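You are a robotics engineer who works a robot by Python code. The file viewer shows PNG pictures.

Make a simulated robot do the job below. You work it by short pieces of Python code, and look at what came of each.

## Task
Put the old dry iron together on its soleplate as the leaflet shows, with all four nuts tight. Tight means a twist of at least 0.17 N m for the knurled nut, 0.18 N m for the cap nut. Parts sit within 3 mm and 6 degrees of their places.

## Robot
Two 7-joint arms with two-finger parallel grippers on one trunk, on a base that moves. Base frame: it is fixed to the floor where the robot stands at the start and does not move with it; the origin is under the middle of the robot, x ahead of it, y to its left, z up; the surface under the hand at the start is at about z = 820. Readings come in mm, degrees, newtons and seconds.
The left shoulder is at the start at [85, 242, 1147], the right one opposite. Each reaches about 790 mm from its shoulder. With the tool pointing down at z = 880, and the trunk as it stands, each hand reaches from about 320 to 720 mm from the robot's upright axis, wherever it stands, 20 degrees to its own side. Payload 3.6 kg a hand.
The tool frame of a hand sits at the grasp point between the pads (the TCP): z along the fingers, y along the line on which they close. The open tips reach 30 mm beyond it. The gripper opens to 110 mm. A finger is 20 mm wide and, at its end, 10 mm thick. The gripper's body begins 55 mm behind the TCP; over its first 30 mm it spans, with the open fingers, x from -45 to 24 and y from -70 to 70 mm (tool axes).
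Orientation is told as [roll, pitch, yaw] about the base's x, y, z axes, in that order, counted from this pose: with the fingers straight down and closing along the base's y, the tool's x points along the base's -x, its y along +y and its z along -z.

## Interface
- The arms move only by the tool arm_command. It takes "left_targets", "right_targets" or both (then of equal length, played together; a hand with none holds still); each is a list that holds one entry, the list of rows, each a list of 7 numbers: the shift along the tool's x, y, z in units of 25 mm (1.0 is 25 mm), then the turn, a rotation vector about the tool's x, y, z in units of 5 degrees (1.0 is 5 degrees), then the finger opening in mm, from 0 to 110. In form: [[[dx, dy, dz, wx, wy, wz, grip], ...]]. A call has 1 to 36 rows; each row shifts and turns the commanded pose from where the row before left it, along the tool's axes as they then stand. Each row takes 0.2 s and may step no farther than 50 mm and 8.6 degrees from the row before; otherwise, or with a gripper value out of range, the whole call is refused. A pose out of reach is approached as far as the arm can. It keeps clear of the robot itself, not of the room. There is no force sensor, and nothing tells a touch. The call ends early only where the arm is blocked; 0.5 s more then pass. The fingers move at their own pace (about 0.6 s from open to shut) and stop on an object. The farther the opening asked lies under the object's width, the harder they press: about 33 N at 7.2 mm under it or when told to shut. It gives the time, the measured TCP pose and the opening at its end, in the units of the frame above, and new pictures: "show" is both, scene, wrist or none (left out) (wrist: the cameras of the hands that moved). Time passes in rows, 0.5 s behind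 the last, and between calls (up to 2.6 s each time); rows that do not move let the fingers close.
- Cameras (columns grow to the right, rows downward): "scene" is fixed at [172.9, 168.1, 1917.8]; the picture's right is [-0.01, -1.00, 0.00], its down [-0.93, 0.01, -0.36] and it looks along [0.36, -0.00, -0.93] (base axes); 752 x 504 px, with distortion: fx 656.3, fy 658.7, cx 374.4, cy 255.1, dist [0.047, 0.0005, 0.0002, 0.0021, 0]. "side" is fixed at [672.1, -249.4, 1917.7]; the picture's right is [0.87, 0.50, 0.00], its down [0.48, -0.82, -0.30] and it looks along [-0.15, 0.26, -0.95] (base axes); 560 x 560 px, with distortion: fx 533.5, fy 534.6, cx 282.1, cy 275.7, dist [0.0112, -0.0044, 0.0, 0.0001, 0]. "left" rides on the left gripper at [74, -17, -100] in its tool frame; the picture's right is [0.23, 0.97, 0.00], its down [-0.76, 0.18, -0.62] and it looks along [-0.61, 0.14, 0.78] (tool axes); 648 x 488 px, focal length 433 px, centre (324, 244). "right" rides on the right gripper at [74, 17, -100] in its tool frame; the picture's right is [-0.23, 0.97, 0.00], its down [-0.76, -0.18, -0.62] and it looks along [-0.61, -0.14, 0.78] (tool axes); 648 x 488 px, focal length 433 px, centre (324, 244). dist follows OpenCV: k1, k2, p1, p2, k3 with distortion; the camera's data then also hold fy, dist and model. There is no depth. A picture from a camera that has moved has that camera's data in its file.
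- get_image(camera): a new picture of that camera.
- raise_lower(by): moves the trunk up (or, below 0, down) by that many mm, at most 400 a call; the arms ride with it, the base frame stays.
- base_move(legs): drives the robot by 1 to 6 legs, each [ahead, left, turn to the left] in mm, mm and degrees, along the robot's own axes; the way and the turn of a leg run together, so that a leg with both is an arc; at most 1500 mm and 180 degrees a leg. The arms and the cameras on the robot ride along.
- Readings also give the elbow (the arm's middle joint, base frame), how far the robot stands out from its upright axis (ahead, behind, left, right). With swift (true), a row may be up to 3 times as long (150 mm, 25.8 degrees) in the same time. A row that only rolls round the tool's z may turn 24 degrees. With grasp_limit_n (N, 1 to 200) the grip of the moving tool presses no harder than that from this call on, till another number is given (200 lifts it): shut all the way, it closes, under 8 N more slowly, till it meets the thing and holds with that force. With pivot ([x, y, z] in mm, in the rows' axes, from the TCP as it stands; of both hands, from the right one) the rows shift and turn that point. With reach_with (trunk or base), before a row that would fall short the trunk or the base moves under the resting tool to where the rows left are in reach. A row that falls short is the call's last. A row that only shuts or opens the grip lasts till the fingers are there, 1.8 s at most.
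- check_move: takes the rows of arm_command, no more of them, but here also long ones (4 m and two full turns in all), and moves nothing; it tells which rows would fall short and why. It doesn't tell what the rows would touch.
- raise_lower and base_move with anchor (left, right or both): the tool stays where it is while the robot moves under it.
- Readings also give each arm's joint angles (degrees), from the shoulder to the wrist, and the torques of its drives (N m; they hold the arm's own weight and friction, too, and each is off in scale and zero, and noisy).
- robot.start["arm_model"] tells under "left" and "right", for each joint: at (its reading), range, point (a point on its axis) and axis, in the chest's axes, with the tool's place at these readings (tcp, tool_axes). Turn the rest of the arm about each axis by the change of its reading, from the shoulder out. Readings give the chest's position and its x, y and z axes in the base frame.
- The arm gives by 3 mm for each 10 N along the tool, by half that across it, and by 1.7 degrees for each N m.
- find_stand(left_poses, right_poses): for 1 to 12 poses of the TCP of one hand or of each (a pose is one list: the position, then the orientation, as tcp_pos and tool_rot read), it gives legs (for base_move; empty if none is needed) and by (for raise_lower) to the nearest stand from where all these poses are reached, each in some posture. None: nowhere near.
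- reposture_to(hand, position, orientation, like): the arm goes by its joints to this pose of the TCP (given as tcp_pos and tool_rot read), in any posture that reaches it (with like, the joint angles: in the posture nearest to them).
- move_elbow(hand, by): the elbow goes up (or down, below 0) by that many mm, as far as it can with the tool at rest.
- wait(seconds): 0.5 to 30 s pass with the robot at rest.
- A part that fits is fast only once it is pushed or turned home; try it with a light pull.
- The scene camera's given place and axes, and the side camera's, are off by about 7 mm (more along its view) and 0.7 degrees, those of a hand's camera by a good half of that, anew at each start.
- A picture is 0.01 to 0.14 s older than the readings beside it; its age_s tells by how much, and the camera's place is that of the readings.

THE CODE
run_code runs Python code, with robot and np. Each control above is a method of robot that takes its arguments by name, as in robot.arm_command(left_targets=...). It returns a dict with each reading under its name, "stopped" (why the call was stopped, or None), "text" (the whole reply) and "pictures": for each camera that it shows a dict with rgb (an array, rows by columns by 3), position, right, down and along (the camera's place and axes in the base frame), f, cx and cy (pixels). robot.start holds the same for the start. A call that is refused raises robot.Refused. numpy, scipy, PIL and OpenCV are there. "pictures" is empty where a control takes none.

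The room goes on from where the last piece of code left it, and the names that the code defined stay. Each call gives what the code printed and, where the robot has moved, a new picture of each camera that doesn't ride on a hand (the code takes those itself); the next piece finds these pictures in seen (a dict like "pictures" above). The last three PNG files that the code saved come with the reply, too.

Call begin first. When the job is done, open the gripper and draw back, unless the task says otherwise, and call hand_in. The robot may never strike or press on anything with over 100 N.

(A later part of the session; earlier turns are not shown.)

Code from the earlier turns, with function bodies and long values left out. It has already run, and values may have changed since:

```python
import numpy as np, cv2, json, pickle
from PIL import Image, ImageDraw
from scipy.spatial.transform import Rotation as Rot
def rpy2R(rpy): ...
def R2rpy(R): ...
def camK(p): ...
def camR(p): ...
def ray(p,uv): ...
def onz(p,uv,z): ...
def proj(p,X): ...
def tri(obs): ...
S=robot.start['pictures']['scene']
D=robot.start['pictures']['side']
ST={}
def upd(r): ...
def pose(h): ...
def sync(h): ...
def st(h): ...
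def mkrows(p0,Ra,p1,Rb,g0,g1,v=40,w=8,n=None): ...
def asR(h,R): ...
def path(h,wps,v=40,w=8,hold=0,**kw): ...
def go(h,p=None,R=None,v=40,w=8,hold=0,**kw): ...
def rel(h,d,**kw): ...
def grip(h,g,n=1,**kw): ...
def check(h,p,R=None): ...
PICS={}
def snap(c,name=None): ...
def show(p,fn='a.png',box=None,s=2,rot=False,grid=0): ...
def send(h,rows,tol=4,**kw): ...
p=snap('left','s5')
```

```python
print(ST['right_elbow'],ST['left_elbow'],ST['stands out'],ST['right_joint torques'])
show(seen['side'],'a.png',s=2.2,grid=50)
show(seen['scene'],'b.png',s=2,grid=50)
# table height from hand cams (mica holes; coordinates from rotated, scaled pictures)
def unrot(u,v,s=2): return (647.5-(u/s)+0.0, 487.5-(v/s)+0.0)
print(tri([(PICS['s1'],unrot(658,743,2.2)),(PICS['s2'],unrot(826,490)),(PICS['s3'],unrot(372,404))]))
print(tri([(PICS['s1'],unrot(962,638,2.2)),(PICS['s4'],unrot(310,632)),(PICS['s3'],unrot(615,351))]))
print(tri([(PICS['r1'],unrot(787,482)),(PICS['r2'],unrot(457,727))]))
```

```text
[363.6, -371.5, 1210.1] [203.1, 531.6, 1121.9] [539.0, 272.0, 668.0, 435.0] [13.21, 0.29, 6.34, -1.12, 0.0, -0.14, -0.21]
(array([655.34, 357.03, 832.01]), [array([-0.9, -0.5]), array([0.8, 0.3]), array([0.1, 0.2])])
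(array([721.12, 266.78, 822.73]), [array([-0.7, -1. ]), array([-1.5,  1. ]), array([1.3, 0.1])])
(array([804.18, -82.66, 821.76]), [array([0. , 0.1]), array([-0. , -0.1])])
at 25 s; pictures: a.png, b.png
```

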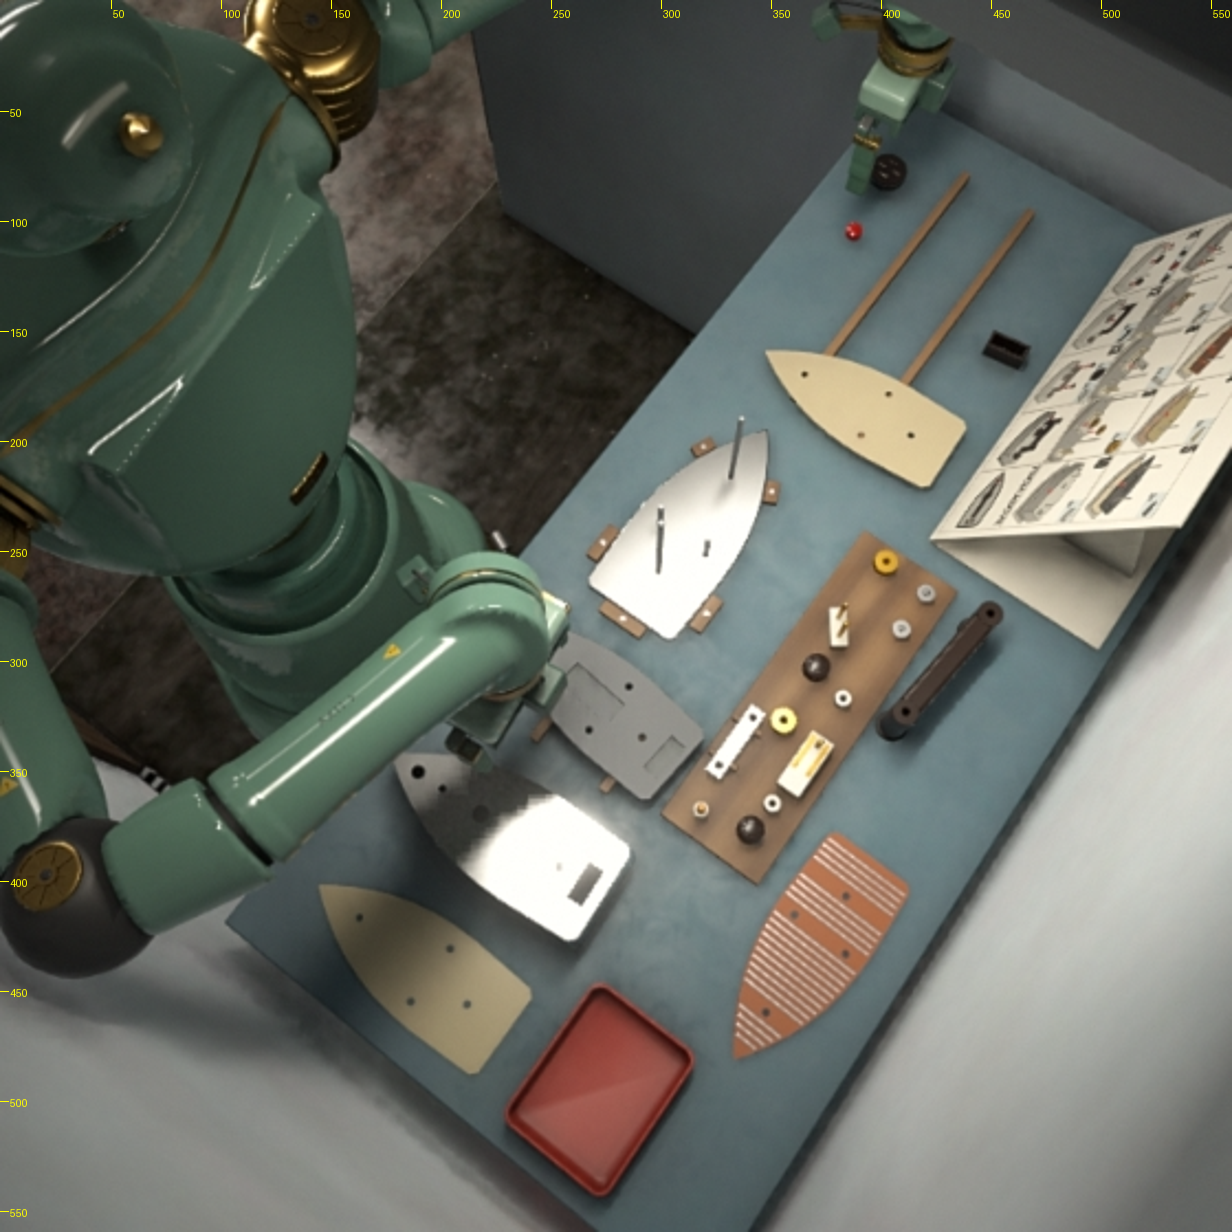

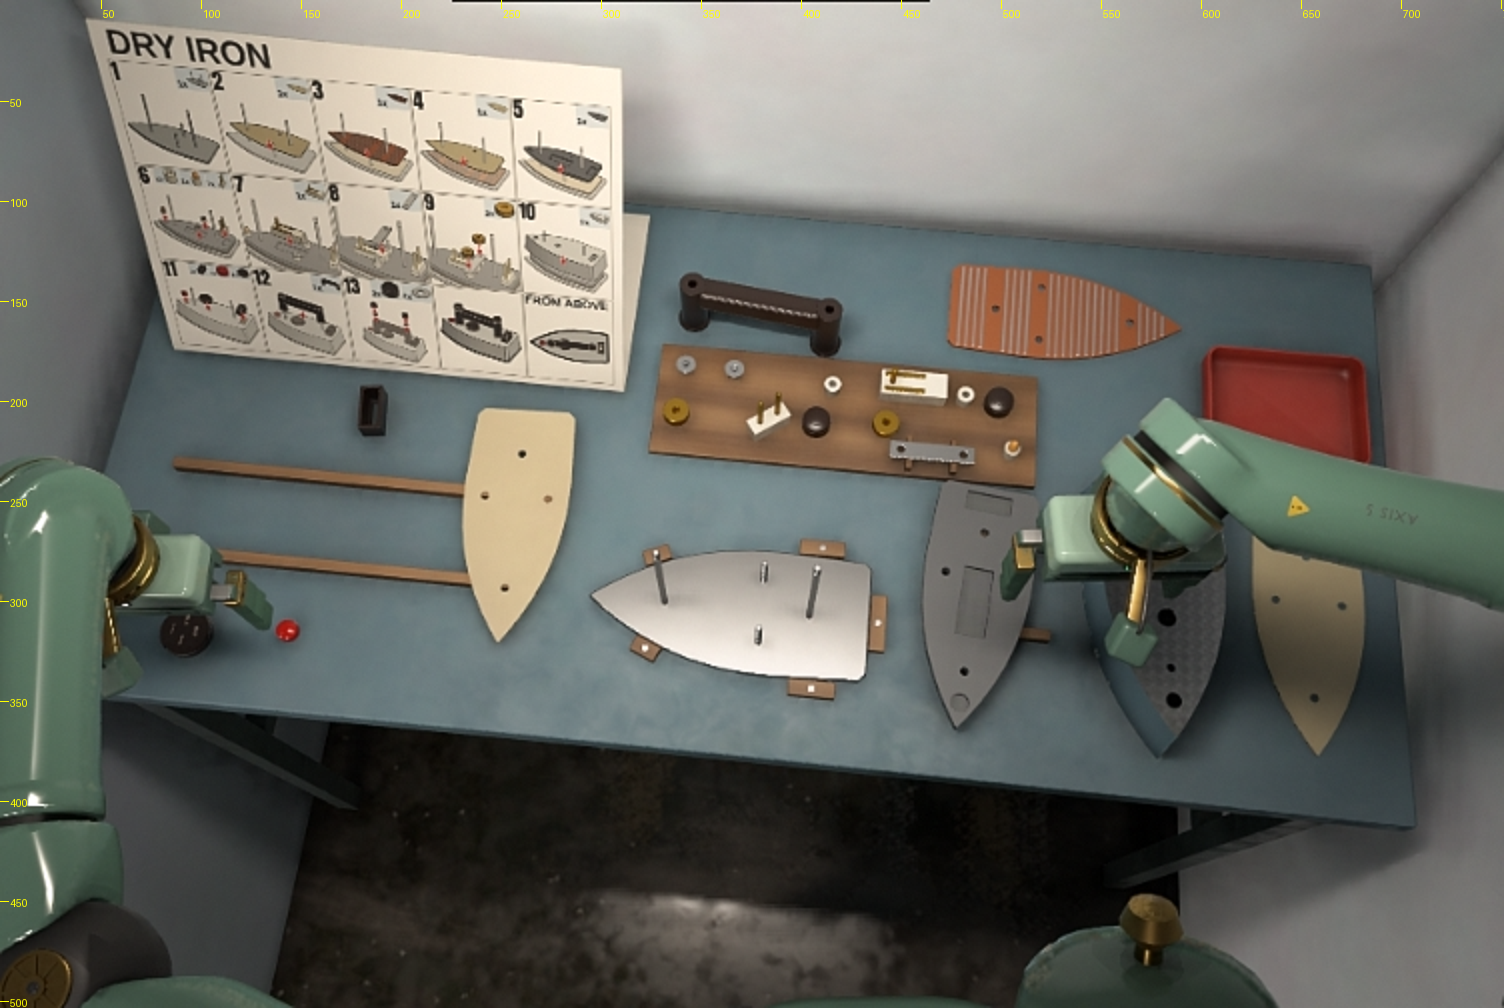

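```python
print(onz(D,(228,95),0), onz(S,(165,362),0), onz(S,(588,405),0), onz(S,(590,470),0))
r=go('right',[467,-40,1080],[0,0,0]); st('right')
r=go('left',[470,500,1060],[0,0,0]); 
r=go('left',[480,250,1080],[0,0,0]); st('left'); print(ST['left_elbow'],ST['right_elbow'],ST['stands out'])
r=upd(robot.base_move(legs=[[20,170,-5.5]])); print(r['text'])
sync('left');sync('right')
```

```text
[-231.11  856.22    0.  ] [578.81 780.69  -0.  ] [ 449.79 -442.86    0.  ] [ 275.13 -425.45    0.  ]
right t 26.1 pos [468.5, -37.8, 1079.6] rot [0.3, 0.2, 0.1] open 110.0 cmd [ 467.  -40. 1080.] [0. 0. 0.] J [121.9, 18.5, -94.2, 94.8, -105.2, 110.6, -140.1]
left t 29.4 pos [480.7, 249.7, 1082.1] rot [-0.2, 0.4, -0.2] open 110.1 cmd [ 480.  250. 1080.] [0. 0. 0.] J [114.1, 50.3, -84.4, 103.8, 149.9, -129.9, 102.2]
[297.1, 466.5, 1201.4] [372.2, -313.9, 1252.9] [538.0, 272.0, 531.0, 372.0]
t: 31.2
left_tcp_pos: [530.6, 373.5, 1082.5]
left_tool_rot: [-0.4, 0.5, -5.4]
left_opening: 110.1
left_joint angles: [114.0, 50.3, -84.3, 103.7, 149.8, -129.8, 102.0]
left_joint torques: [11.01, -0.95, 9.81, -1.69, 0.03, 0.07, -0.12]
left_elbow: [370.5, 600.7, 1204.1]
right_tcp_pos: [490.9, 86.6, 1079.6]
right_tool_rot: [0.1, 0.1, -5.1]
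right_opening: 110.0
right_joint angles: [122.0, 18.3, -94.3, 94.7, -105.3, 110.7, -140.1]
right_joint torques: [13.25, 1.01, 5.64, -2.2, 0.1, 0.0, -0.24]
right_elbow: [371.0, -177.4, 1255.2]
trunk travel left (down, up): [-262.0, 501.0]
robot x, y, heading: [24.0, 165.8, -5.1]
stands out: [538.0, 285.0, 532.0, 370.0]
chest position: [94.9, 162.2, 1148.6]
chest axes: [[0.9788, -0.09, -0.1842], [0.0914, 0.9958, -0.0007], [0.1835, -0.0161, 0.9829]]
at 31 s; pictures: scene, side
```

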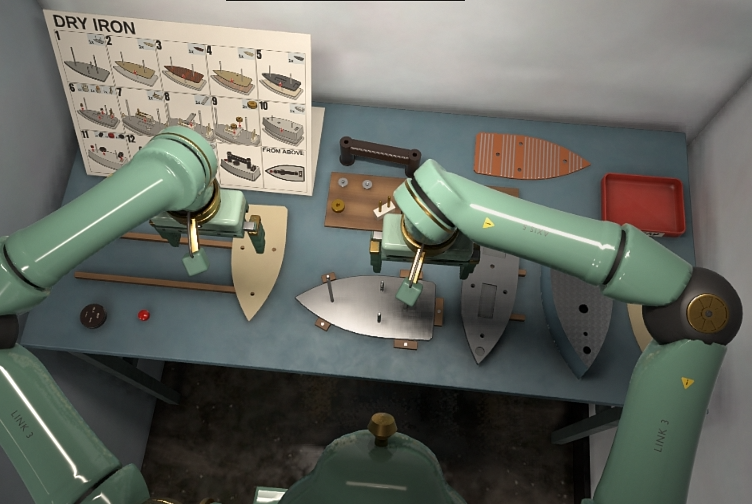

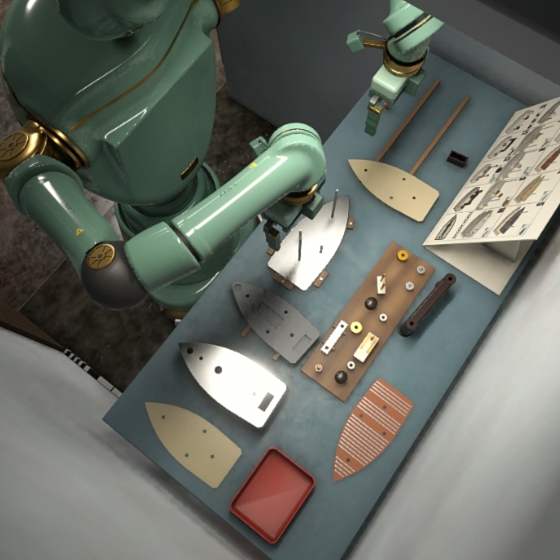

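```python
lib4=r'''
from scipy.optimize import least_squares
from scipy.ndimage import map_coordinates, gaussian_filter
AM=robot.start['arm_model']
def fk(h,q,full=False):
    m=AM[h];T=np.eye(4);pts=[]
    for i in range(7):
        a=np.array(m['axis'][i]);a=a/np.linalg.norm(a);pt=np.array(m['point'][i])
        pts.append(T[:3,:3]@pt+T[:3,3])
        R=Rot.from_rotvec(a*np.radians(q[i]-m['at'][i])).as_matrix()
        M=np.eye(4);M[:3,:3]=R;M[:3,3]=pt-R@pt;T=T@M
    C=np.array(ST['chest axes']).T;c=np.array(ST['chest position'])
    p=C@(T[:3,:3]@np.array(m['tcp'])+T[:3,3])+c
    R=C@T[:3,:3]@np.array(m['tool_axes']).T
    if full: return p,R,np.array([C@x+c for x in pts])
    return p,R
def ik(h,p,R,q0,wq=0.02):
    rg=np.array(AM[h]['range']);q0=np.clip(np.array(q0,float),rg[:,0]+2.01,rg[:,1]-2.01)
    def f(q):
        a,B=fk(h,q);return np.r_[a-p,Rot.from_matrix(B@R.T).as_rotvec()*300,wq*(q-q0)]
    s=least_squares(f,q0,bounds=(rg[:,0]+2,rg[:,1]-2))
    return s.x,np.linalg.norm(s.fun[:6])
NOM={}
CAL={'left':np.zeros(7),'right':np.zeros(7)}
def nominal(h,p):
    t,R=p['tcp'];return R.T@(p['position']-t),camR(p)@R
def cal(p,h=None,c=None):
    h=h or p['hand'];c=CAL[h] if c is None else c
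    t,R=p['tcp'];o,M=NOM[h]
    M2=Rot.from_rotvec(c[3:6],degrees=True).as_matrix()@M@R.T
    q=dict(p);q['position']=t+R@(o+c[:3]);q['right'],q['down'],q['along']=M2;q['f']=432.6*(1+c[6]/100);q['cx']=323.5;q['cy']=243.5
    return q
def snap(c,name=None):
    r=robot.get_image(camera=c);p=r['pictures'][c]
    if c in('left','right'):
        p['tcp']=pose(c);p['hand']=c;p['open']=ST[c+'_opening']
        if c in NOM: p=cal(p)
    if name: PICS[name]=p
    return p
def rect(p,c,half,res=0.2,R=None):
    # picture of the plane through c; up = +x, left = +y (of R if given)
    hx,hy=(half,half) if np.isscalar(half) else half
    a=np.arange(-hx,hx+1e-6,res);b=np.arange(-hy,hy+1e-6,res)
    A,B=np.meshgrid(-a,-b,indexing='ij')
    R=np.eye(3) if R is None else R
    X=np.array(c,float)+A.reshape(-1,1)*R[:,0]+B.reshape(-1,1)*R[:,1]
    if 'dist' in p: uv=proj(p,X)
    else:
        Xc=(X-p['position'])@camR(p).T;uv=Xc[:,:2]/Xc[:,2:]*p['f']+[p['cx'],p['cy']]
    uv=uv.reshape(*A.shape,2).astype(np.float32)
    return cv2.remap(p['rgb'],uv[...,0],uv[...,1],cv2.INTER_CUBIC)
def ortho(p,c,half,res=0.2,grid=10,marks=(),fn=None,gain=1,R=None):
    hx,hy=(half,half) if np.isscalar(half) else half
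    im=rect(p,c,half,res,R)
    if gain!=1: im=(255*(im/255.)**(1/gain)).astype(np.uint8)
    I=Image.fromarray(im);d=ImageDraw.Draw(I)
    cc=np.array(c,float) if R is None else np.zeros(3)
    px=lambda x,y:((cc[1]+hy-y)/res,(cc[0]+hx-x)/res)
    if grid:
        for x in np.arange(np.ceil((cc[0]-hx)/grid)*grid,cc[0]+hx,grid):
            for y in np.arange(np.ceil((cc[1]-hy)/grid)*grid,cc[1]+hy,grid):
                u,v=px(x,y);d.line([u-2,v,u+2,v],fill=(0,255,255));d.line([u,v-2,u,v+2],fill=(0,255,255))
            d.text((1,px(x,0)[1]-5),'%d'%x,fill=(255,255,0))
        for y in np.arange(np.ceil((cc[1]-hy)/grid)*grid,cc[1]+hy,grid): d.text((px(0,y)[0]-8,1),'%d'%y,fill=(255,255,0))
    for m in marks:
        u,v=px(m[0],m[1]);r=m[2]/res;d.ellipse([u-r,v-r,u+r,v+r],outline=(255,0,255));d.point([u,v],fill=(255,0,255))
    if fn: I.save(fn)
    return I
def tile(ims,fn,cols=3):
    w=max(i.width for i in ims);h=max(i.height for i in ims);rows=(len(ims)+cols-1)//cols
    T=Image.new('RGB',(cols*(w+4),rows*(h+4)))
    for k,i in enumerate(ims): T.paste(i,((k%cols)*(w+4),(k//cols)*(h+4)))
    T.save(fn)
def circ(p,X,r,search=4,sign=0,dr=0.8,R=None,arc=None):
    # circle of radius about r near X in the level plane; sign +1: brighter outside, -1: darker outside, 0: any colour edge
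    res=0.1 if r<8 else 0.2;half=r+search+dr+1.5
    im=rect(p,X,half,res,R).astype(np.float32);n=im.shape[0];c0=half/res
    im=cv2.GaussianBlur(im,(0,0),0.2/res)
    th=np.linspace(0,2*np.pi,48,endpoint=False) if arc is None else np.radians(np.linspace(arc[0],arc[1],40))
    U=-np.c_[np.cos(th),np.sin(th)]
    def samp(P): return cv2.remap(im,P[...,1].astype(np.float32),P[...,0].astype(np.float32),cv2.INTER_LINEAR)
    def edge(d): return np.linalg.norm(d,axis=-1) if sign==0 else np.maximum(sign*d.mean(-1),0)
    g=np.arange(-search,search+1e-6,0.3)/res;G=np.stack(np.meshgrid(g,g,indexing='ij'),-1).reshape(-1,1,2)+c0
    sc=np.sqrt(edge(samp(G+U*(r+0.5)/res)-samp(G+U*(r-0.5)/res))).mean(1)
    c=G[np.argmax(sc),0];rr=r
    for it in range(3):
        rs=np.linspace(rr-dr,rr+dr,33)
        P=c+U[:,None,:]*rs[None,:,None]/res;dU=U[:,None,:]*0.15/res
        E=edge(samp(P+dU)-samp(P-dU));k=E.argmax(1);w=E.max(1)
        pts=c+U*rs[k][:,None]/res;w=np.minimum(w/np.median(w+1e-6),1)*((k>0)&(k<32))
        s=least_squares(lambda x:np.r_[w*(np.linalg.norm(pts-x[:2],axis=1)*res-x[2]),0.3*(x[2]-r)],[*c,rr],loss='cauchy',f_scale=0.12)
        c=s.x[:2];rr=s.x[2]
    q=np.mean((np.abs(np.linalg.norm(pts-c,axis=1)*res-rr)<0.25)&(w>0.25))
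    RR=np.eye(3) if R is None else R
    Y=np.array(X,float)-(c[0]-c0)*res*RR[:,0]-(c[1]-c0)*res*RR[:,1]
    return Y,rr,q
'''
open('lib4.py','w').write(lib4); exec(lib4)
for k,p in PICS.items(): p['hand']='right' if k[0]=='r' else 'left'
for h in ('left','right'):
    L=[nominal(h,p) for p in PICS.values() if p['hand']==h]
    o=np.mean([l[0] for l in L],0);M=np.mean([l[1] for l in L],0);U,_,V=np.linalg.svd(M);NOM[h]=(o,U@V)
    print(h,o,np.std([l[0] for l in L],0),M,np.std([l[1] for l in L],0).max())
    print(fk(h,ST[h+'_joint angles'],True),pose(h))
r=go('right',[490,-20,1080],[0,0,-5]); st('right'); print(ST['right_elbow'])
k=0
for P,Rr in [([545,370,960],[0,0,0]),([570,390,940],[0,0,-45]),([570,380,960],[0,0,-90]),([590,340,940],[0,0,-130]),([570,350,1000],[0,0,-45]),([560,350,960],[0,0,45]),([580,350,950],[0,0,90])]:
    r=go('left',P,Rr); st('left'); print(ST['left_elbow'])
    if ST['bad']: break
    snap('left','cl%d'%k);k+=1
tile([Image.fromarray(PICS['cl%d'%i]['rgb']).rotate(180) for i in range(k)],'a.png')
```

```text
left [ 72.91 -17.19 -99.89] [1.19 0.83 0.96] [[ 0.23  0.97  0.  ]
 [-0.76  0.18 -0.62]
 [-0.61  0.14  0.78]] 0.0013293934283969211
(array([ 530.73,  372.07, 1081.98]), array([[-1.  ,  0.1 , -0.01],
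       [ 0.1 ,  1.  , -0.01],
       [ 0.01, -0.01, -1.  ]]), array([[ 129.69,  333.23, 1145.12],
       [ 135.91,  401.05, 1145.07],
       [ 200.41,  467.4 , 1158.86],
       [ 370.15,  601.96, 1199.17],
       [ 438.33,  539.21, 1226.59],
       [ 532.05,  373.27, 1271.99],
       [ 531.7 ,  372.96, 1217.06]])) (array([ 530.6,  373.5, 1082.5]), array([[-1.  ,  0.09, -0.01],
       [ 0.09,  1.  , -0.01],
       [ 0.01, -0.01, -1.  ]]))
right [  72.45   17.54 -100.32] [0.74 0.97 0.94] [[-0.23  0.97 -0.  ]
 [-0.76 -0.18 -0.62]
 [-0.61 -0.14  0.78]] 0.0011745181105172
(array([ 490.41,   86.03, 1079.47]), array([[-1.  ,  0.09, -0.  ],
       [ 0.09,  1.  ,  0.  ],
       [ 0.  ,  0.  , -1.  ]]), array([[  97.94,  -12.61, 1145.36],
       [  91.7 ,  -80.42, 1145.31],
       [ 171.45, -117.17, 1177.84],
       [ 369.23, -176.48, 1254.88],
       [ 425.59,  -98.77, 1266.45],
       [ 490.79,   85.78, 1269.45],
       [ 490.68,   85.85, 1214.53]])) (array([ 490.9,   86.6, 1079.6]), array([[-1.  ,  0.09, -0.  ],
       [ 0.09,  1.  ,  0.  ],
       [ 0.  ,  0.  , -1.  ]]))
right t 32.4 pos [488.7, -20.1, 1080.2] rot [0.1, 0.1, -5.1] open 110.0 cmd [ 490.  -20. 1080.] [ 0.  0. -5.] J [124.7, 35.3, -98.4, 102.7, -105.7, 111.3, -150.1]
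[323.7, -260.1, 1253.2]
left t 34.1 pos [544.6, 369.3, 959.7] rot [-0.2, -0.2, -0.4] open 110.1 cmd [545. 370. 960.] [0. 0. 0.] J [95.9, 50.9, -83.1, 105.6, 125.9, -114.7, 97.4]
[373.6, 602.2, 1129.6]
left t 35.8 pos [569.2, 389.7, 938.7] rot [0.0, -0.2, -45.1] open 110.1 cmd [570. 390. 940.] [  0.   0. -45.] J [86.2, 49.9, -73.1, 99.3, 122.5, -119.7, 48.3]
[371.7, 601.8, 1099.7]
left t 37.5 pos [569.6, 378.7, 960.1] rot [0.3, -0.1, -90.0] open 110.1 cmd [570. 380. 960.] [  0.   0. -90.] J [84.9, 47.3, -67.4, 99.1, 126.4, -127.8, 9.5]
[378.4, 588.3, 1091.4]
left t 38.9 pos [588.7, 339.1, 939.5] rot [-0.1, -0.1, -130.3] open 110.1 cmd [590. 340. 940.] [   0.    0. -130.] J [78.2, 37.1, -60.0, 92.0, 122.3, -134.6, -27.3]
[401.0, 543.9, 1059.3]
left t 41.6 pos [569.2, 349.1, 1000.3] rot [0.1, -0.3, -44.8] open 110.1 cmd [ 570.  350. 1000.] [  0.   0. -45.] J [99.5, 44.7, -80.2, 97.9, 132.6, -122.7, 56.1]
[393.9, 577.6, 1147.3]
left t 44.3 pos [561.0, 349.4, 960.5] rot [0.1, -0.2, 45.2] open 110.1 cmd [560. 350. 960.] [ 0.  0. 45.] J [106.6, 45.9, -97.0, 100.8, 126.4, -104.8, 138.0]
[390.4, 584.2, 1168.3]
left t 46.0 pos [579.0, 349.0, 948.8] rot [-0.3, -0.2, 90.1] open 110.1 cmd [580. 350. 950.] [ 0.  0. 90.] J [116.3, 41.5, -113.4, 95.7, 127.3, -91.1, 172.8]
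[396.7, 563.0, 1203.4]
at 46 s; pictures: scene, side, a.png
```

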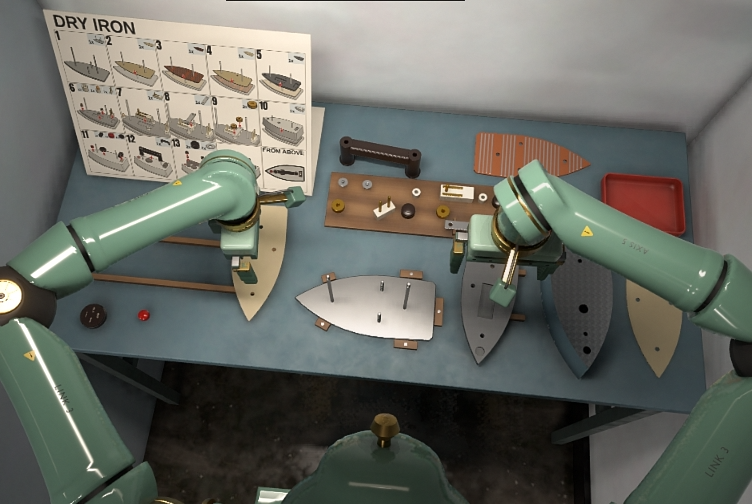

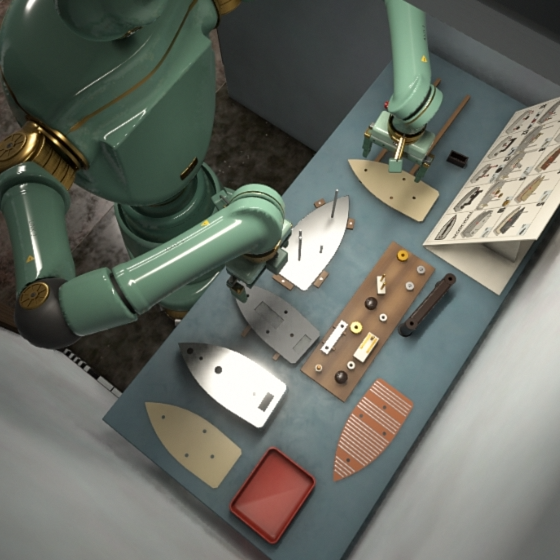

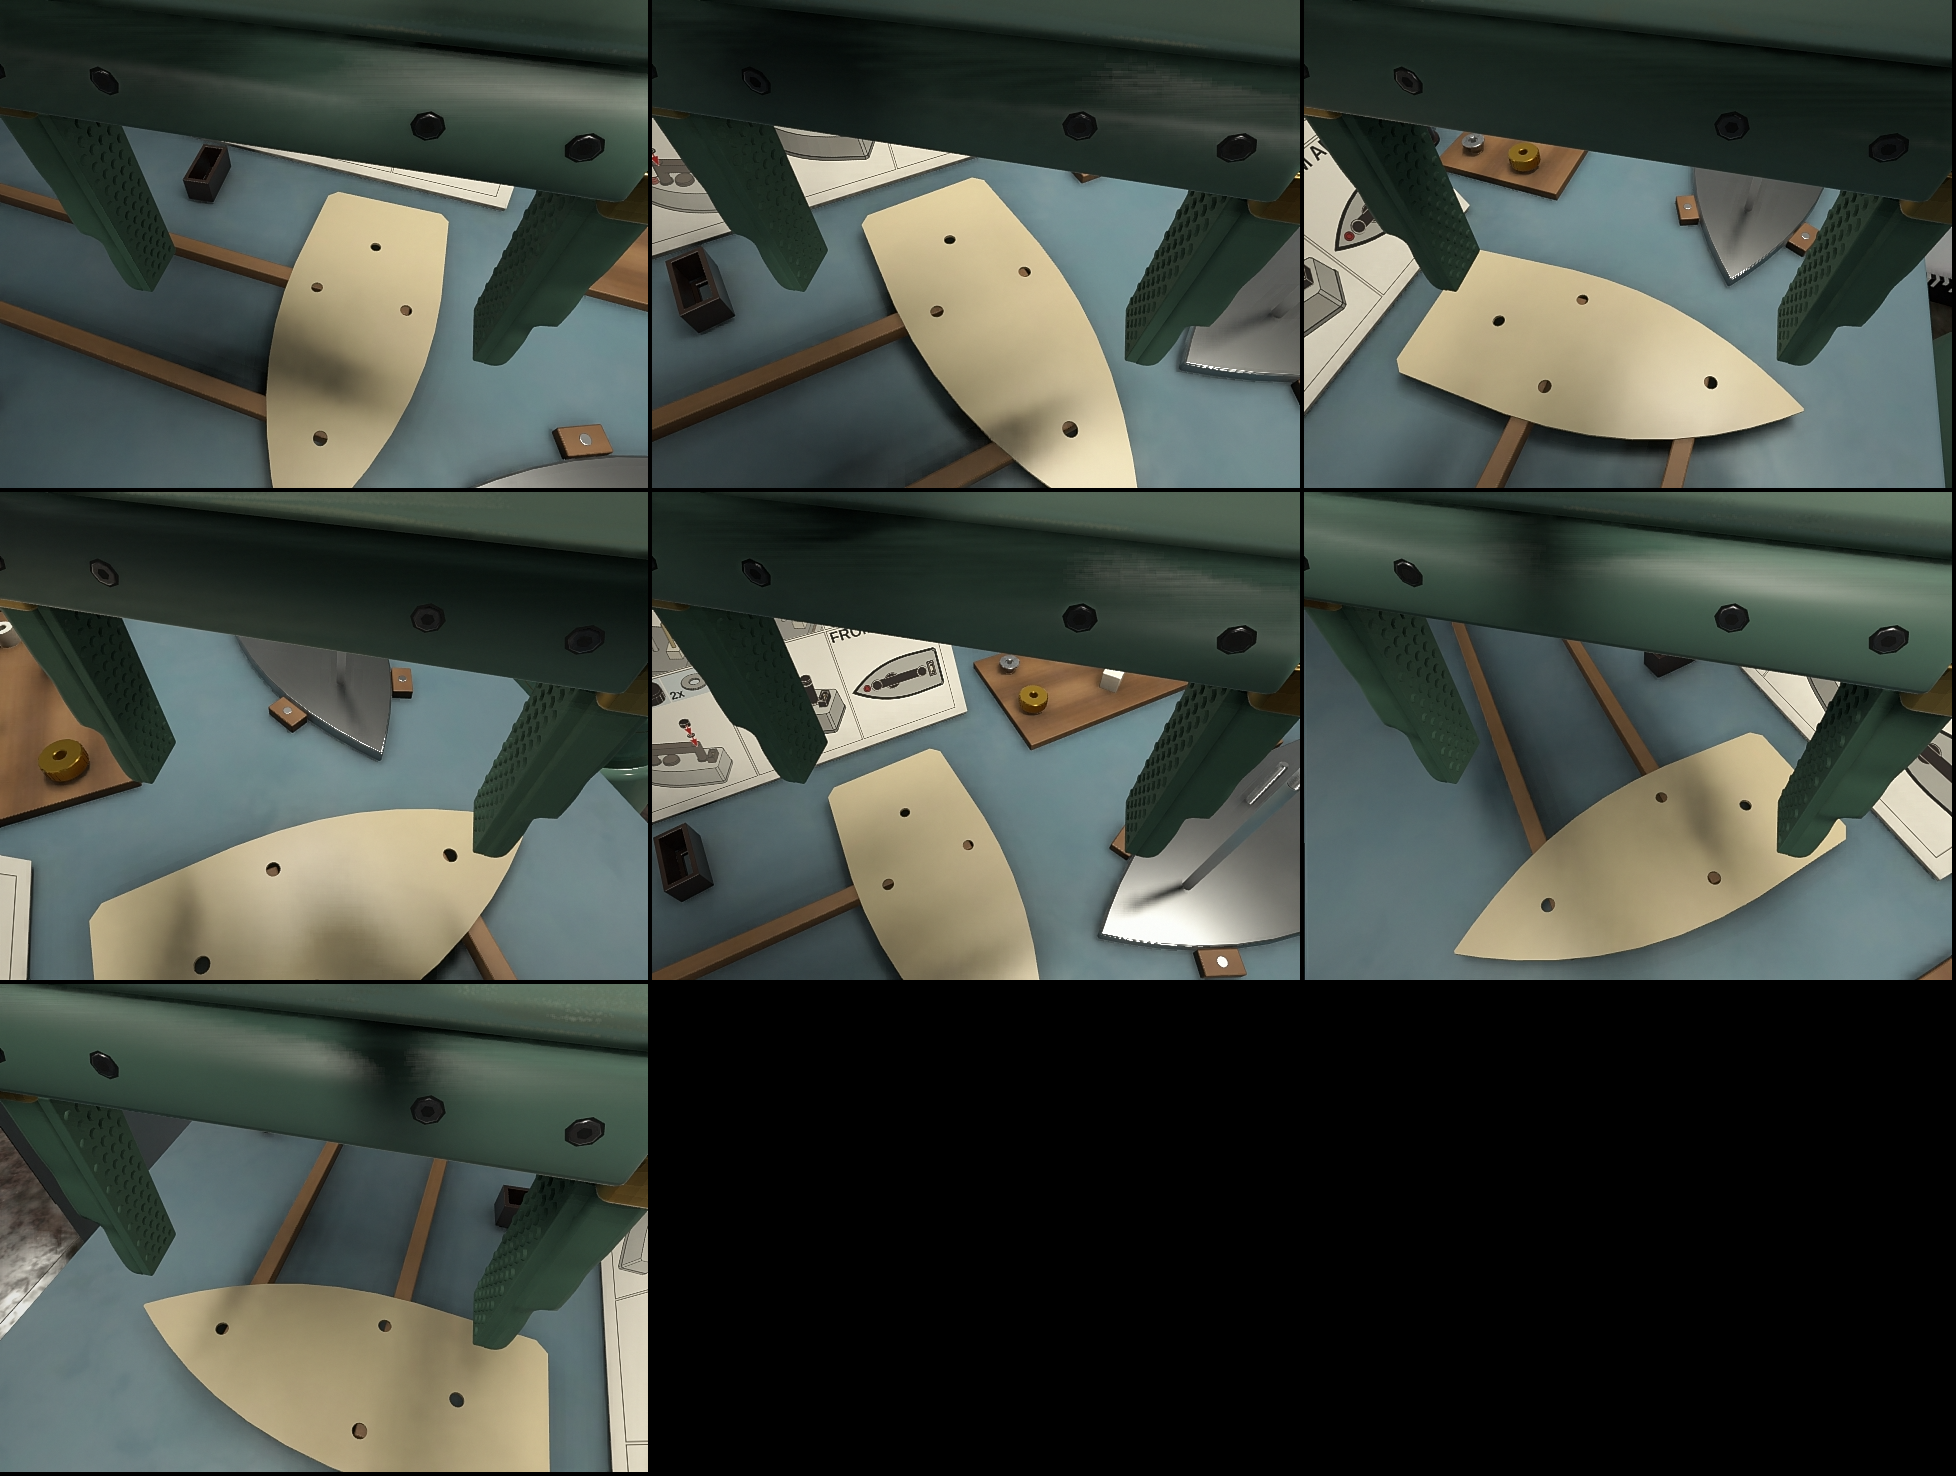

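```python
def rawsnap(c):
    r=robot.get_image(camera=c);return r
for i in range(3):
    r=rawsnap('left');p=r['pictures']['left'];print(list(r.keys()),p['position'],p['along']*100,p['age_s'])
    r=upd(robot.wait(seconds=0.5));t,R=pose('left');print(t,ST['left_tool_rot'],R.T@(p['position']-t))
r=go('left',[560,360,960],[0,0,45]);st('left')
for i in range(4):
    r=rawsnap('left');p=r['pictures']['left'];print(p['position'],p['along']*100,p['age_s'])
    r=upd(robot.wait(seconds=0.5));t,R=pose('left');print(ST['t'],t,ST['left_tool_rot'],R.T@(p['position']-t))
```

```text
['stopped', 'text', 'taken', 'pictures'] [ 597.4  274.8 1049.7] [-13.73  60.98 -78.06] 0.041
[579.4 349.1 948.9] [-0.3, -0.2, 89.8] [  73.88  -18.79 -100.96]
['stopped', 'text', 'taken', 'pictures'] [ 598.5  274.5 1050.7] [-13.61  61.06 -78.01] 0.018
[579.4 349.1 948.8] [-0.3, -0.2, 89.8] [  74.18  -19.89 -102.06]
['stopped', 'text', 'taken', 'pictures'] [ 598.5  274.4 1050.6] [-13.59  61.08 -78.  ] 0.028
[579.4 349.1 948.8] [-0.3, -0.2, 89.8] [  74.28  -19.89 -101.96]
left t 49.0 pos [558.4, 360.0, 960.7] rot [-0.1, -0.2, 44.8] open 110.1 cmd [560. 360. 960.] [ 0.  0. 45.] J [112.9, 46.7, -105.9, 101.4, 126.7, -98.0, 133.0]
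[ 520.4  294.1 1060.9] [ 33.32  52.91 -78.05] 0.025
49.5 [558.6 359.8 960.7] [-0.1, -0.2, 44.9] [  73.08  -19.75 -100.42]
[ 520.9  294.3 1060. ] [ 32.95  53.05 -78.1 ] 0.035
50.0 [558.6 359.8 960.8] [-0.1, -0.2, 44.9] [ 72.59 -19.96 -99.42]
[ 520.9  294.2 1060. ] [ 32.95  53.07 -78.09] 0.045
50.5 [558.6 359.8 960.7] [-0.1, -0.2, 44.9] [ 72.66 -20.03 -99.52]
[ 520.9  294.2 1060. ] [ 32.94  53.06 -78.09] 0.022
51.0 [558.6 359.8 960.7] [-0.1, -0.2, 44.9] [ 72.66 -20.03 -99.52]
at 51 s; pictures: scene, side
```

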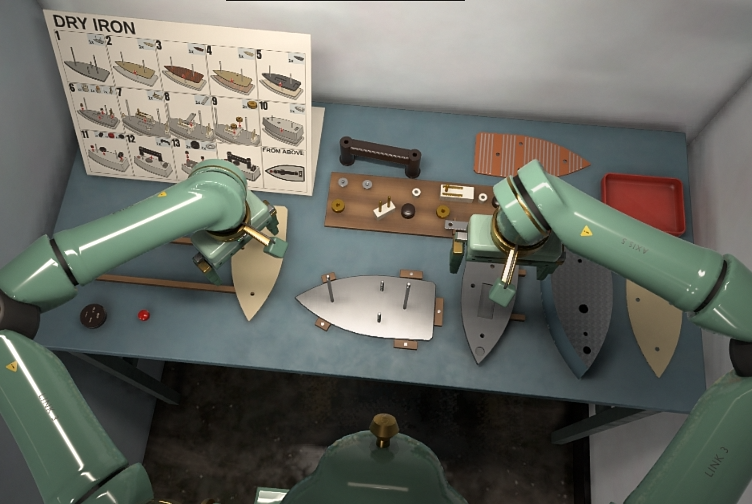

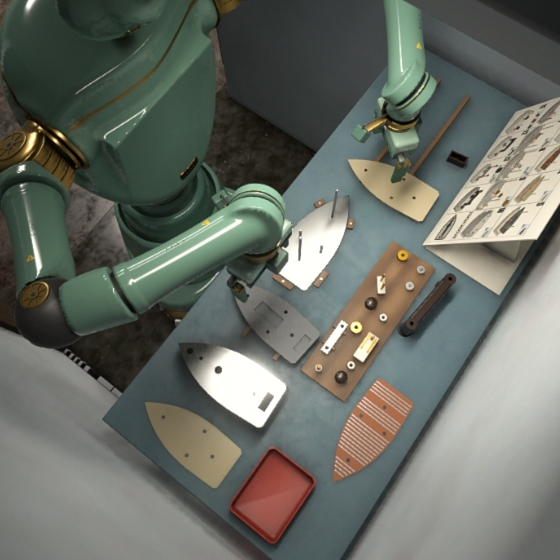

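```python
cmds=[([545,370,960],[0,0,0]),([570,390,940],[0,0,-45]),([570,380,960],[0,0,-90]),([590,340,940],[0,0,-130]),([570,350,1000],[0,0,-45]),([560,350,960],[0,0,45]),([580,350,950],[0,0,90])]
# initial hole places from s2
p=cal(PICS['s2'])
H0=np.array([onz(p,unrot(*uv),832) for uv in [(826,490),(695,583),(905,637),(720,948)]]);print(H0)
obs=[];ims=[]
for i in range(7):
    p=PICS['cl%d'%i];p['cmd']=(np.array(cmds[i][0],float),rpy2R(cmds[i][1]))
    for j in range(4):
        uv=proj(p,H0[j])
        if not(8<uv[0]<640 and 8<uv[1]<330): continue
        Y,rr,q=circ(p,H0[j],3.7,search=8,sign=1)
        print(i,j,Y,round(rr,2),round(q,2))
        ims.append(ortho(p,Y,8,0.1,0,[(Y[0],Y[1],rr)]))
        if q>0.6: obs.append((i,j,proj(p,Y)))
tile(ims,'a.png',8)
def ba(src,h='left',prior=(3,3,3,.4,.4,.4,.3)):
    def f(x):
        c=x[:7];X=x[7:].reshape(-1,3);res=[]
        cams={}
        for i in set(o[0] for o in obs):
            p=dict(PICS['cl%d'%i]);p['tcp']=src(p);cams[i]=cal(p,h,c)
        for i,j,uv in obs: res+=list(proj(cams[i],X[j])-uv)
        return np.r_[res,c/np.array(prior)*0.5]
    s=least_squares(f,np.r_[np.zeros(7),H0.ravel()])
    print('rms',np.sqrt(np.mean(s.fun[:-7]**2)),s.x[:7],s.x[7:]);return s
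s1=ba(lambda p:p['tcp']);s2=ba(lambda p:p['cmd'])
print(s2.fun[:-7].reshape(-1,2).T)
```

```text
[[653.61 358.16 832.  ]
 [613.31 389.43 832.  ]
 [609.61 333.36 832.  ]
 [527.53 367.36 832.  ]]
0 0 [654.67 357.69 832.  ] 3.46 1.0
0 1 [614.64 388.69 832.  ] 3.57 1.0
0 2 [610.55 332.82 832.  ] 3.57 0.98
0 3 [528.62 366.78 832.  ] 3.6 1.0
1 0 [657.31 353.4  832.  ] 3.52 1.0
1 1 [617.19 384.39 832.  ] 3.57 1.0
1 2 [613.24 328.46 832.  ] 3.58 1.0
1 3 [531.35 362.39 832.  ] 3.59 1.0
2 0 [655.84 350.77 832.  ] 3.79 0.4
2 1 [612.57 380.97 832.  ] 3.22 0.31
2 2 [611.68 323.06 832.  ] 3.6 0.25
2 3 [527.28 359.41 832.  ] 3.66 0.31
3 2 [606.   325.71 832.  ] 3.63 0.4
3 3 [524.85 359.85 832.  ] 4.07 0.38
4 0 [656.5  353.13 832.  ] 3.48 1.0
4 1 [616.45 384.02 832.  ] 3.56 1.0
4 2 [612.66 328.17 832.  ] 3.58 1.0
5 0 [649.97 359.06 832.  ] 3.54 1.0
5 1 [610.03 389.96 832.  ] 3.55 1.0
5 2 [606.01 334.1  832.  ] 3.6 1.0
5 3 [524.24 367.95 832.  ] 3.6 1.0
6 0 [644.89 355.7  832.  ] 3.56 1.0
6 1 [605.16 386.39 832.  ] 3.56 1.0
6 2 [601.29 330.81 832.  ] 3.56 1.0
6 3 [519.86 364.43 832.  ] 3.52 0.98
rms 0.35582543054985954 [ 1.32 -5.48  0.52 -0.43  0.01 -0.62 -0.05] [649.89 351.7  832.03 610.69 382.75 831.89 606.23 327.39 831.91 525.32 361.8  832.06]
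rms 0.6455441539335586 [ 5.63 -1.77  0.    0.41  1.38 -1.25 -0.11] [650.26 350.4  833.98 611.52 382.55 833.56 605.68 326.93 833.89 525.12 363.23 833.57]
[[-0.99 -0.84 -0.79 -0.27 -0.39 -0.15  0.03  0.31  0.55  0.56  0.2  -0.1  -0.14 -0.57 -0.2   0.18  0.49  0.68  1.07]
 [-0.52 -0.19 -0.37  0.24 -0.88 -0.55 -0.93 -0.43  0.31  0.09  0.14  1.38  1.13  1.57  0.91 -0.26 -0.44 -0.43 -0.76]]
at 51 s; pictures: a.png
```

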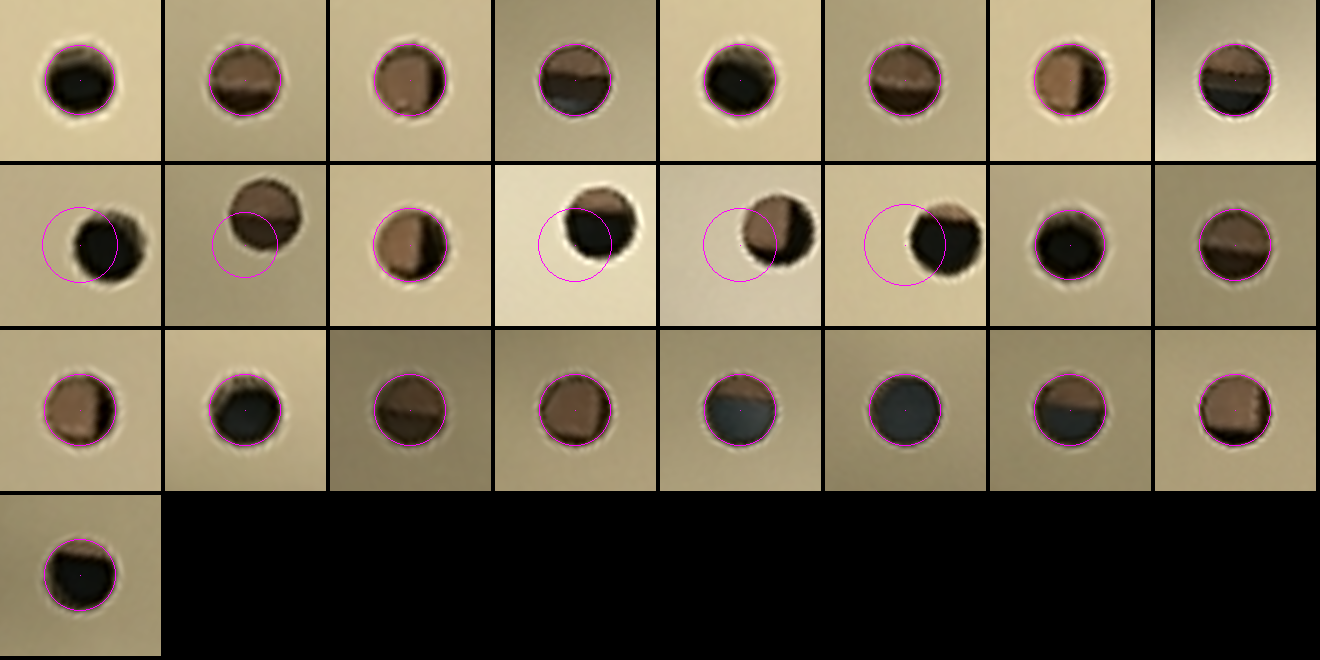

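```python
CAL['left']=s1.x[:7];H0=s1.x[7:].reshape(-1,3)
def visible(p,X,m=6):
    u,v=proj(p,X)
    if not(m<u<648-m and m<v): return False
    if p['hand']=='left': return v<375-(648-u)*0.14-m
    return v<365-u*0.125-m
def bundle(obs,X0,hands=('left',),prior=(3,3,3,.4,.4,.4,.1),sp=0.25,sr=0.06,spx=0.25,verbose=True):
    names=sorted(set(o[0] for o in obs));nh=len(hands);nX=len(X0)
    def unpack(x): return x[:7*nh].reshape(nh,7),x[7*nh:7*nh+3*nX].reshape(-1,3),x[7*nh+3*nX:].reshape(-1,6)
    by={n:([o[1] for o in obs if o[0]==n],np.array([o[2] for o in obs if o[0]==n])) for n in names}
    def f(x):
        c,X,d=unpack(x);res=[]
        for k,n in enumerate(names):
            p=dict(PICS[n]);t,R=p['tcp'];p['tcp']=(t+d[k,:3],Rot.from_rotvec(d[k,3:],degrees=True).as_matrix()@R)
            q=cal(p,p['hand'],c[hands.index(p['hand'])] if p['hand'] in hands else None)
            Xc=(X[by[n][0]]-q['position'])@np.array([q['right'],q['down'],q['along']]).T
            res.append(((Xc[:,:2]/Xc[:,2:]*q['f']+[q['cx'],q['cy']])-by[n][1]).ravel()/spx)
        return np.r_[np.concatenate(res),(c/np.array(prior)).ravel(),(d/np.array([sp]*3+[sr]*3)).ravel(),1e-3*(X-X0).ravel()]
    s=least_squares(f,np.r_[np.concatenate([CAL[h] for h in hands]) if nh else [],np.ravel(X0),np.zeros(6*len(names))],loss='soft_l1',f_scale=2)
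    c,X,d=unpack(s.x)
    sd=np.sqrt(np.diag(np.linalg.pinv(s.jac.T@s.jac)))
    if verbose:
        print('px rms',np.sqrt(np.mean(s.fun[:2*len(obs)]**2))*spx,'cal',c,'sd',sd[:7*nh]);print(np.c_[X,sd[7*nh:7*nh+3*nX].reshape(-1,3)]);print(names,'\n',d)
    return c,X,d
obsL=[]
for n in ['s1','s2','s3']+['cl%d'%i for i in range(7)]:
    p=cal(PICS[n])
    for j in range(4):
        if not visible(p,H0[j]): continue
        Y,rr,q=circ(p,H0[j],3.55,search=3,sign=1)
        if q>0.8: obsL.append((n,j,proj(p,Y)))
print(len(obsL))
c,X,d=bundle(obsL,H0);CAL['left']=c[0];H0=X
def overlay(p,pts_tool,fn,box=None,s=3):
    t,R=p['tcp'];I=Image.fromarray(p['rgb']).resize((648*s,488*s),Image.BICUBIC);dd=ImageDraw.Draw(I)
    for seg in pts_tool:
        uv=(proj(p,np.array(seg)@R.T+t)+.5)*s;dd.line([tuple(x) for x in uv],fill=(255,0,255))
    if box: I=I.crop([b*s for b in box])
    I.rotate(180).save(fn)
def fingers(g): return [[[-10,y,-20],[-10,y,30],[10,y,30],[10,y,-20]] for y in(-g/2,g/2)]
overlay(cal(PICS['cl0']),fingers(110.1),'a.png',(60,60,600,340))
```

```text
36
px rms 0.10099170573906509 cal [[ 3.29 -5.69  0.56 -0.2  -0.19 -0.01 -0.03]] sd [0.59 0.48 3.01 0.13 0.12 0.12 0.1 ]
[[650.53 352.81 830.4    0.24   0.23   3.09]
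 [610.43 383.76 830.34   0.19   0.19   3.08]
 [606.54 327.69 830.3    0.16   0.18   3.08]
 [524.35 361.55 830.38   0.19   0.19   3.07]]
['cl0', 'cl1', 'cl2', 'cl3', 'cl4', 'cl5', 'cl6', 's1', 's2', 's3'] 
 [[-0.13 -0.07 -0.02 -0.01  0.01  0.02]
 [-0.4   0.08 -0.09  0.01  0.03 -0.02]
 [-0.07  0.42 -0.43  0.05  0.03  0.02]
 [ 0.26 -0.45 -0.12 -0.04 -0.04 -0.01]
 [ 0.16  0.06  0.08  0.01 -0.03 -0.01]
 [-0.35 -0.01  0.08  0.    0.02  0.02]
 [ 0.04  0.54  0.74  0.06 -0.   -0.01]
 [-0.1  -0.32 -0.16 -0.06  0.02 -0.  ]
 [ 0.69 -0.31 -0.04 -0.03 -0.03  0.  ]
 [ 0.06  0.11  0.18  0.05 -0.03 -0.  ]]
at 51 s; pictures: a.png
```

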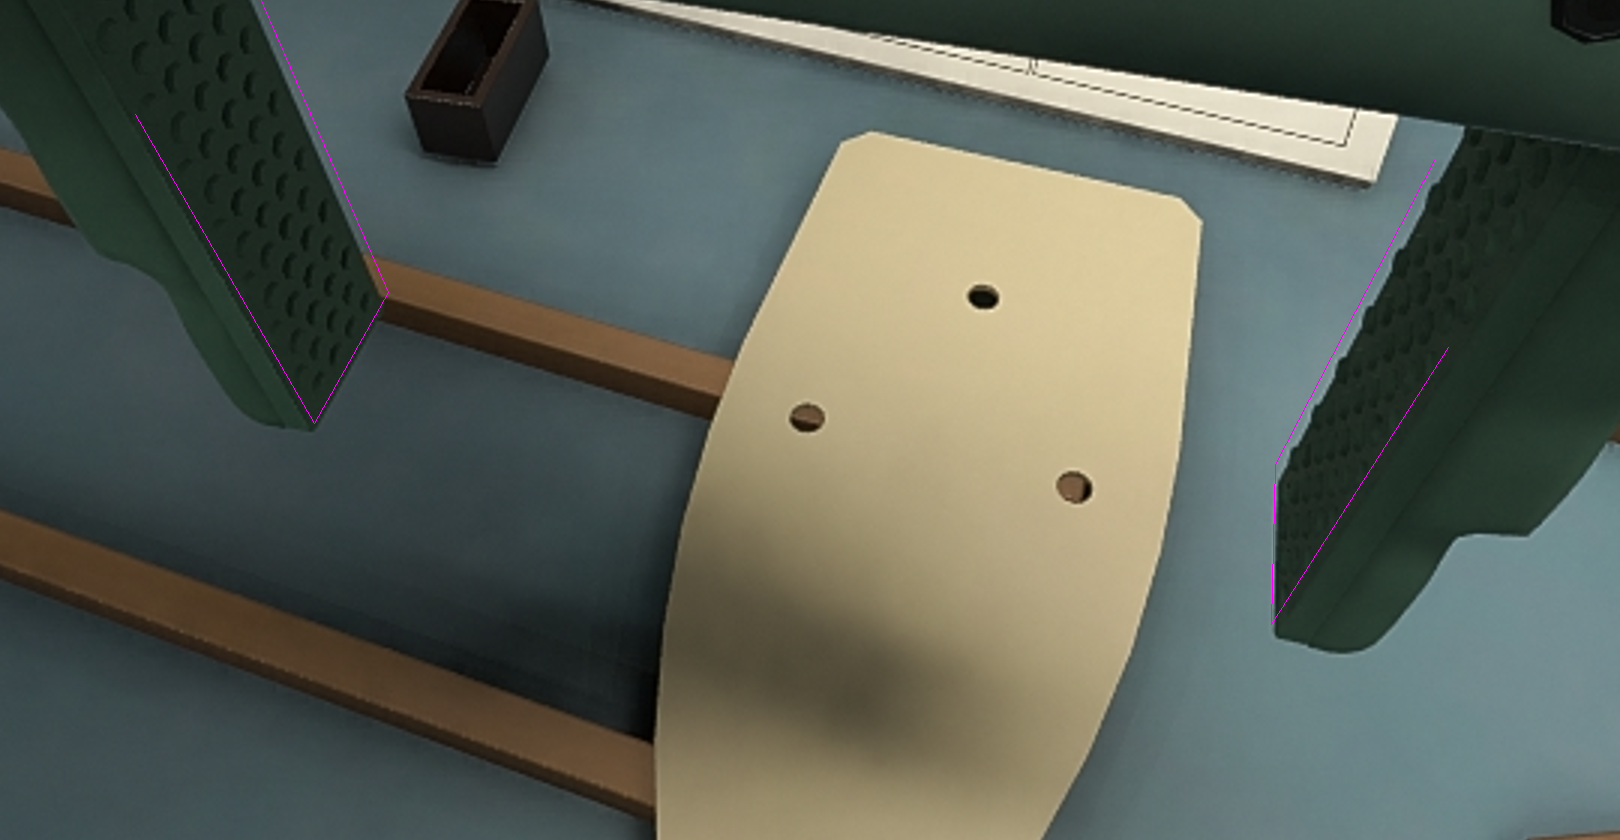

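```python
k=7
for P,Rr in [([600,360,950],[0,25,0]),([570,370,920],[0,-25,0]),([580,340,950],[25,0,0]),([580,390,950],[-25,0,0])]:
    r=go('left',P,Rr,hold=1); st('left')
    if ST['bad']: break
    snap('left','cl%d'%k);k+=1
r=go('left',[540,340,1020],[0,0,0])
k=0
for P,Rr in [([480,200,1010],[0,0,0]),([500,200,1010],[0,0,-45]),([510,230,1010],[0,0,-95]),([530,190,1010],[0,0,-140])]:
    r=go('left',P,Rr,hold=1); st('left')
    if ST['bad']: break
    snap('left','sl%d'%k);k+=1
tile([Image.fromarray(PICS[n]['rgb']).rotate(180) for n in ['cl7','cl8','cl9','cl10','sl0','sl1','sl2','sl3']],'a.png')
```

```text
left t 53.0 pos [598.1, 359.2, 951.1] rot [-0.2, 24.8, 0.0] open 110.1 cmd [600. 360. 950.] [ 0. 25.  0.] J [103.7, 29.8, -101.5, 61.2, 158.2, -128.7, 82.8]
left t 55.0 pos [570.7, 368.1, 920.6] rot [0.1, -25.0, -0.2] open 110.1 cmd [570. 370. 920.] [  0. -25.   0.] J [95.1, 55.9, -93.7, 118.0, 86.1, -89.9, 98.4]
left t 56.5 pos [580.4, 340.1, 950.6] rot [25.0, -0.2, 0.2] open 110.1 cmd [580. 340. 950.] [25.  0.  0.] J [109.8, 28.6, -107.7, 89.4, 130.6, -123.7, 107.4]
left t 58.5 pos [580.4, 388.5, 951.5] rot [-25.0, 0.0, 0.0] open 110.1 cmd [580. 390. 950.] [-25.   0.   0.] J [90.5, 58.7, -80.3, 94.5, 130.8, -89.9, 64.8]
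left t 61.1 pos [479.4, 198.7, 1011.7] rot [0.2, -0.1, -0.2] open 110.1 cmd [ 480.  200. 1010.] [0. 0. 0.] J [112.5, 25.8, -94.4, 107.4, 134.3, -106.6, 120.1]
left t 63.1 pos [499.8, 198.6, 1011.0] rot [0.1, -0.1, -45.0] open 110.1 cmd [ 500.  200. 1010.] [  0.   0. -45.] J [105.1, 25.3, -85.3, 103.1, 134.8, -117.5, 78.1]
left t 64.9 pos [510.7, 228.2, 1010.4] rot [0.1, 0.0, -95.0] open 110.1 cmd [ 510.  230. 1010.] [  0.   0. -95.] J [96.3, 28.8, -74.7, 104.1, 136.8, -130.5, 32.3]
left t 66.6 pos [530.0, 188.5, 1010.2] rot [-0.1, 0.1, -140.0] open 110.1 cmd [ 530.  190. 1010.] [   0.    0. -140.] J [92.6, 19.3, -69.4, 94.2, 136.8, -139.2, -8.9]
at 67 s; pictures: scene, side, a.png
```

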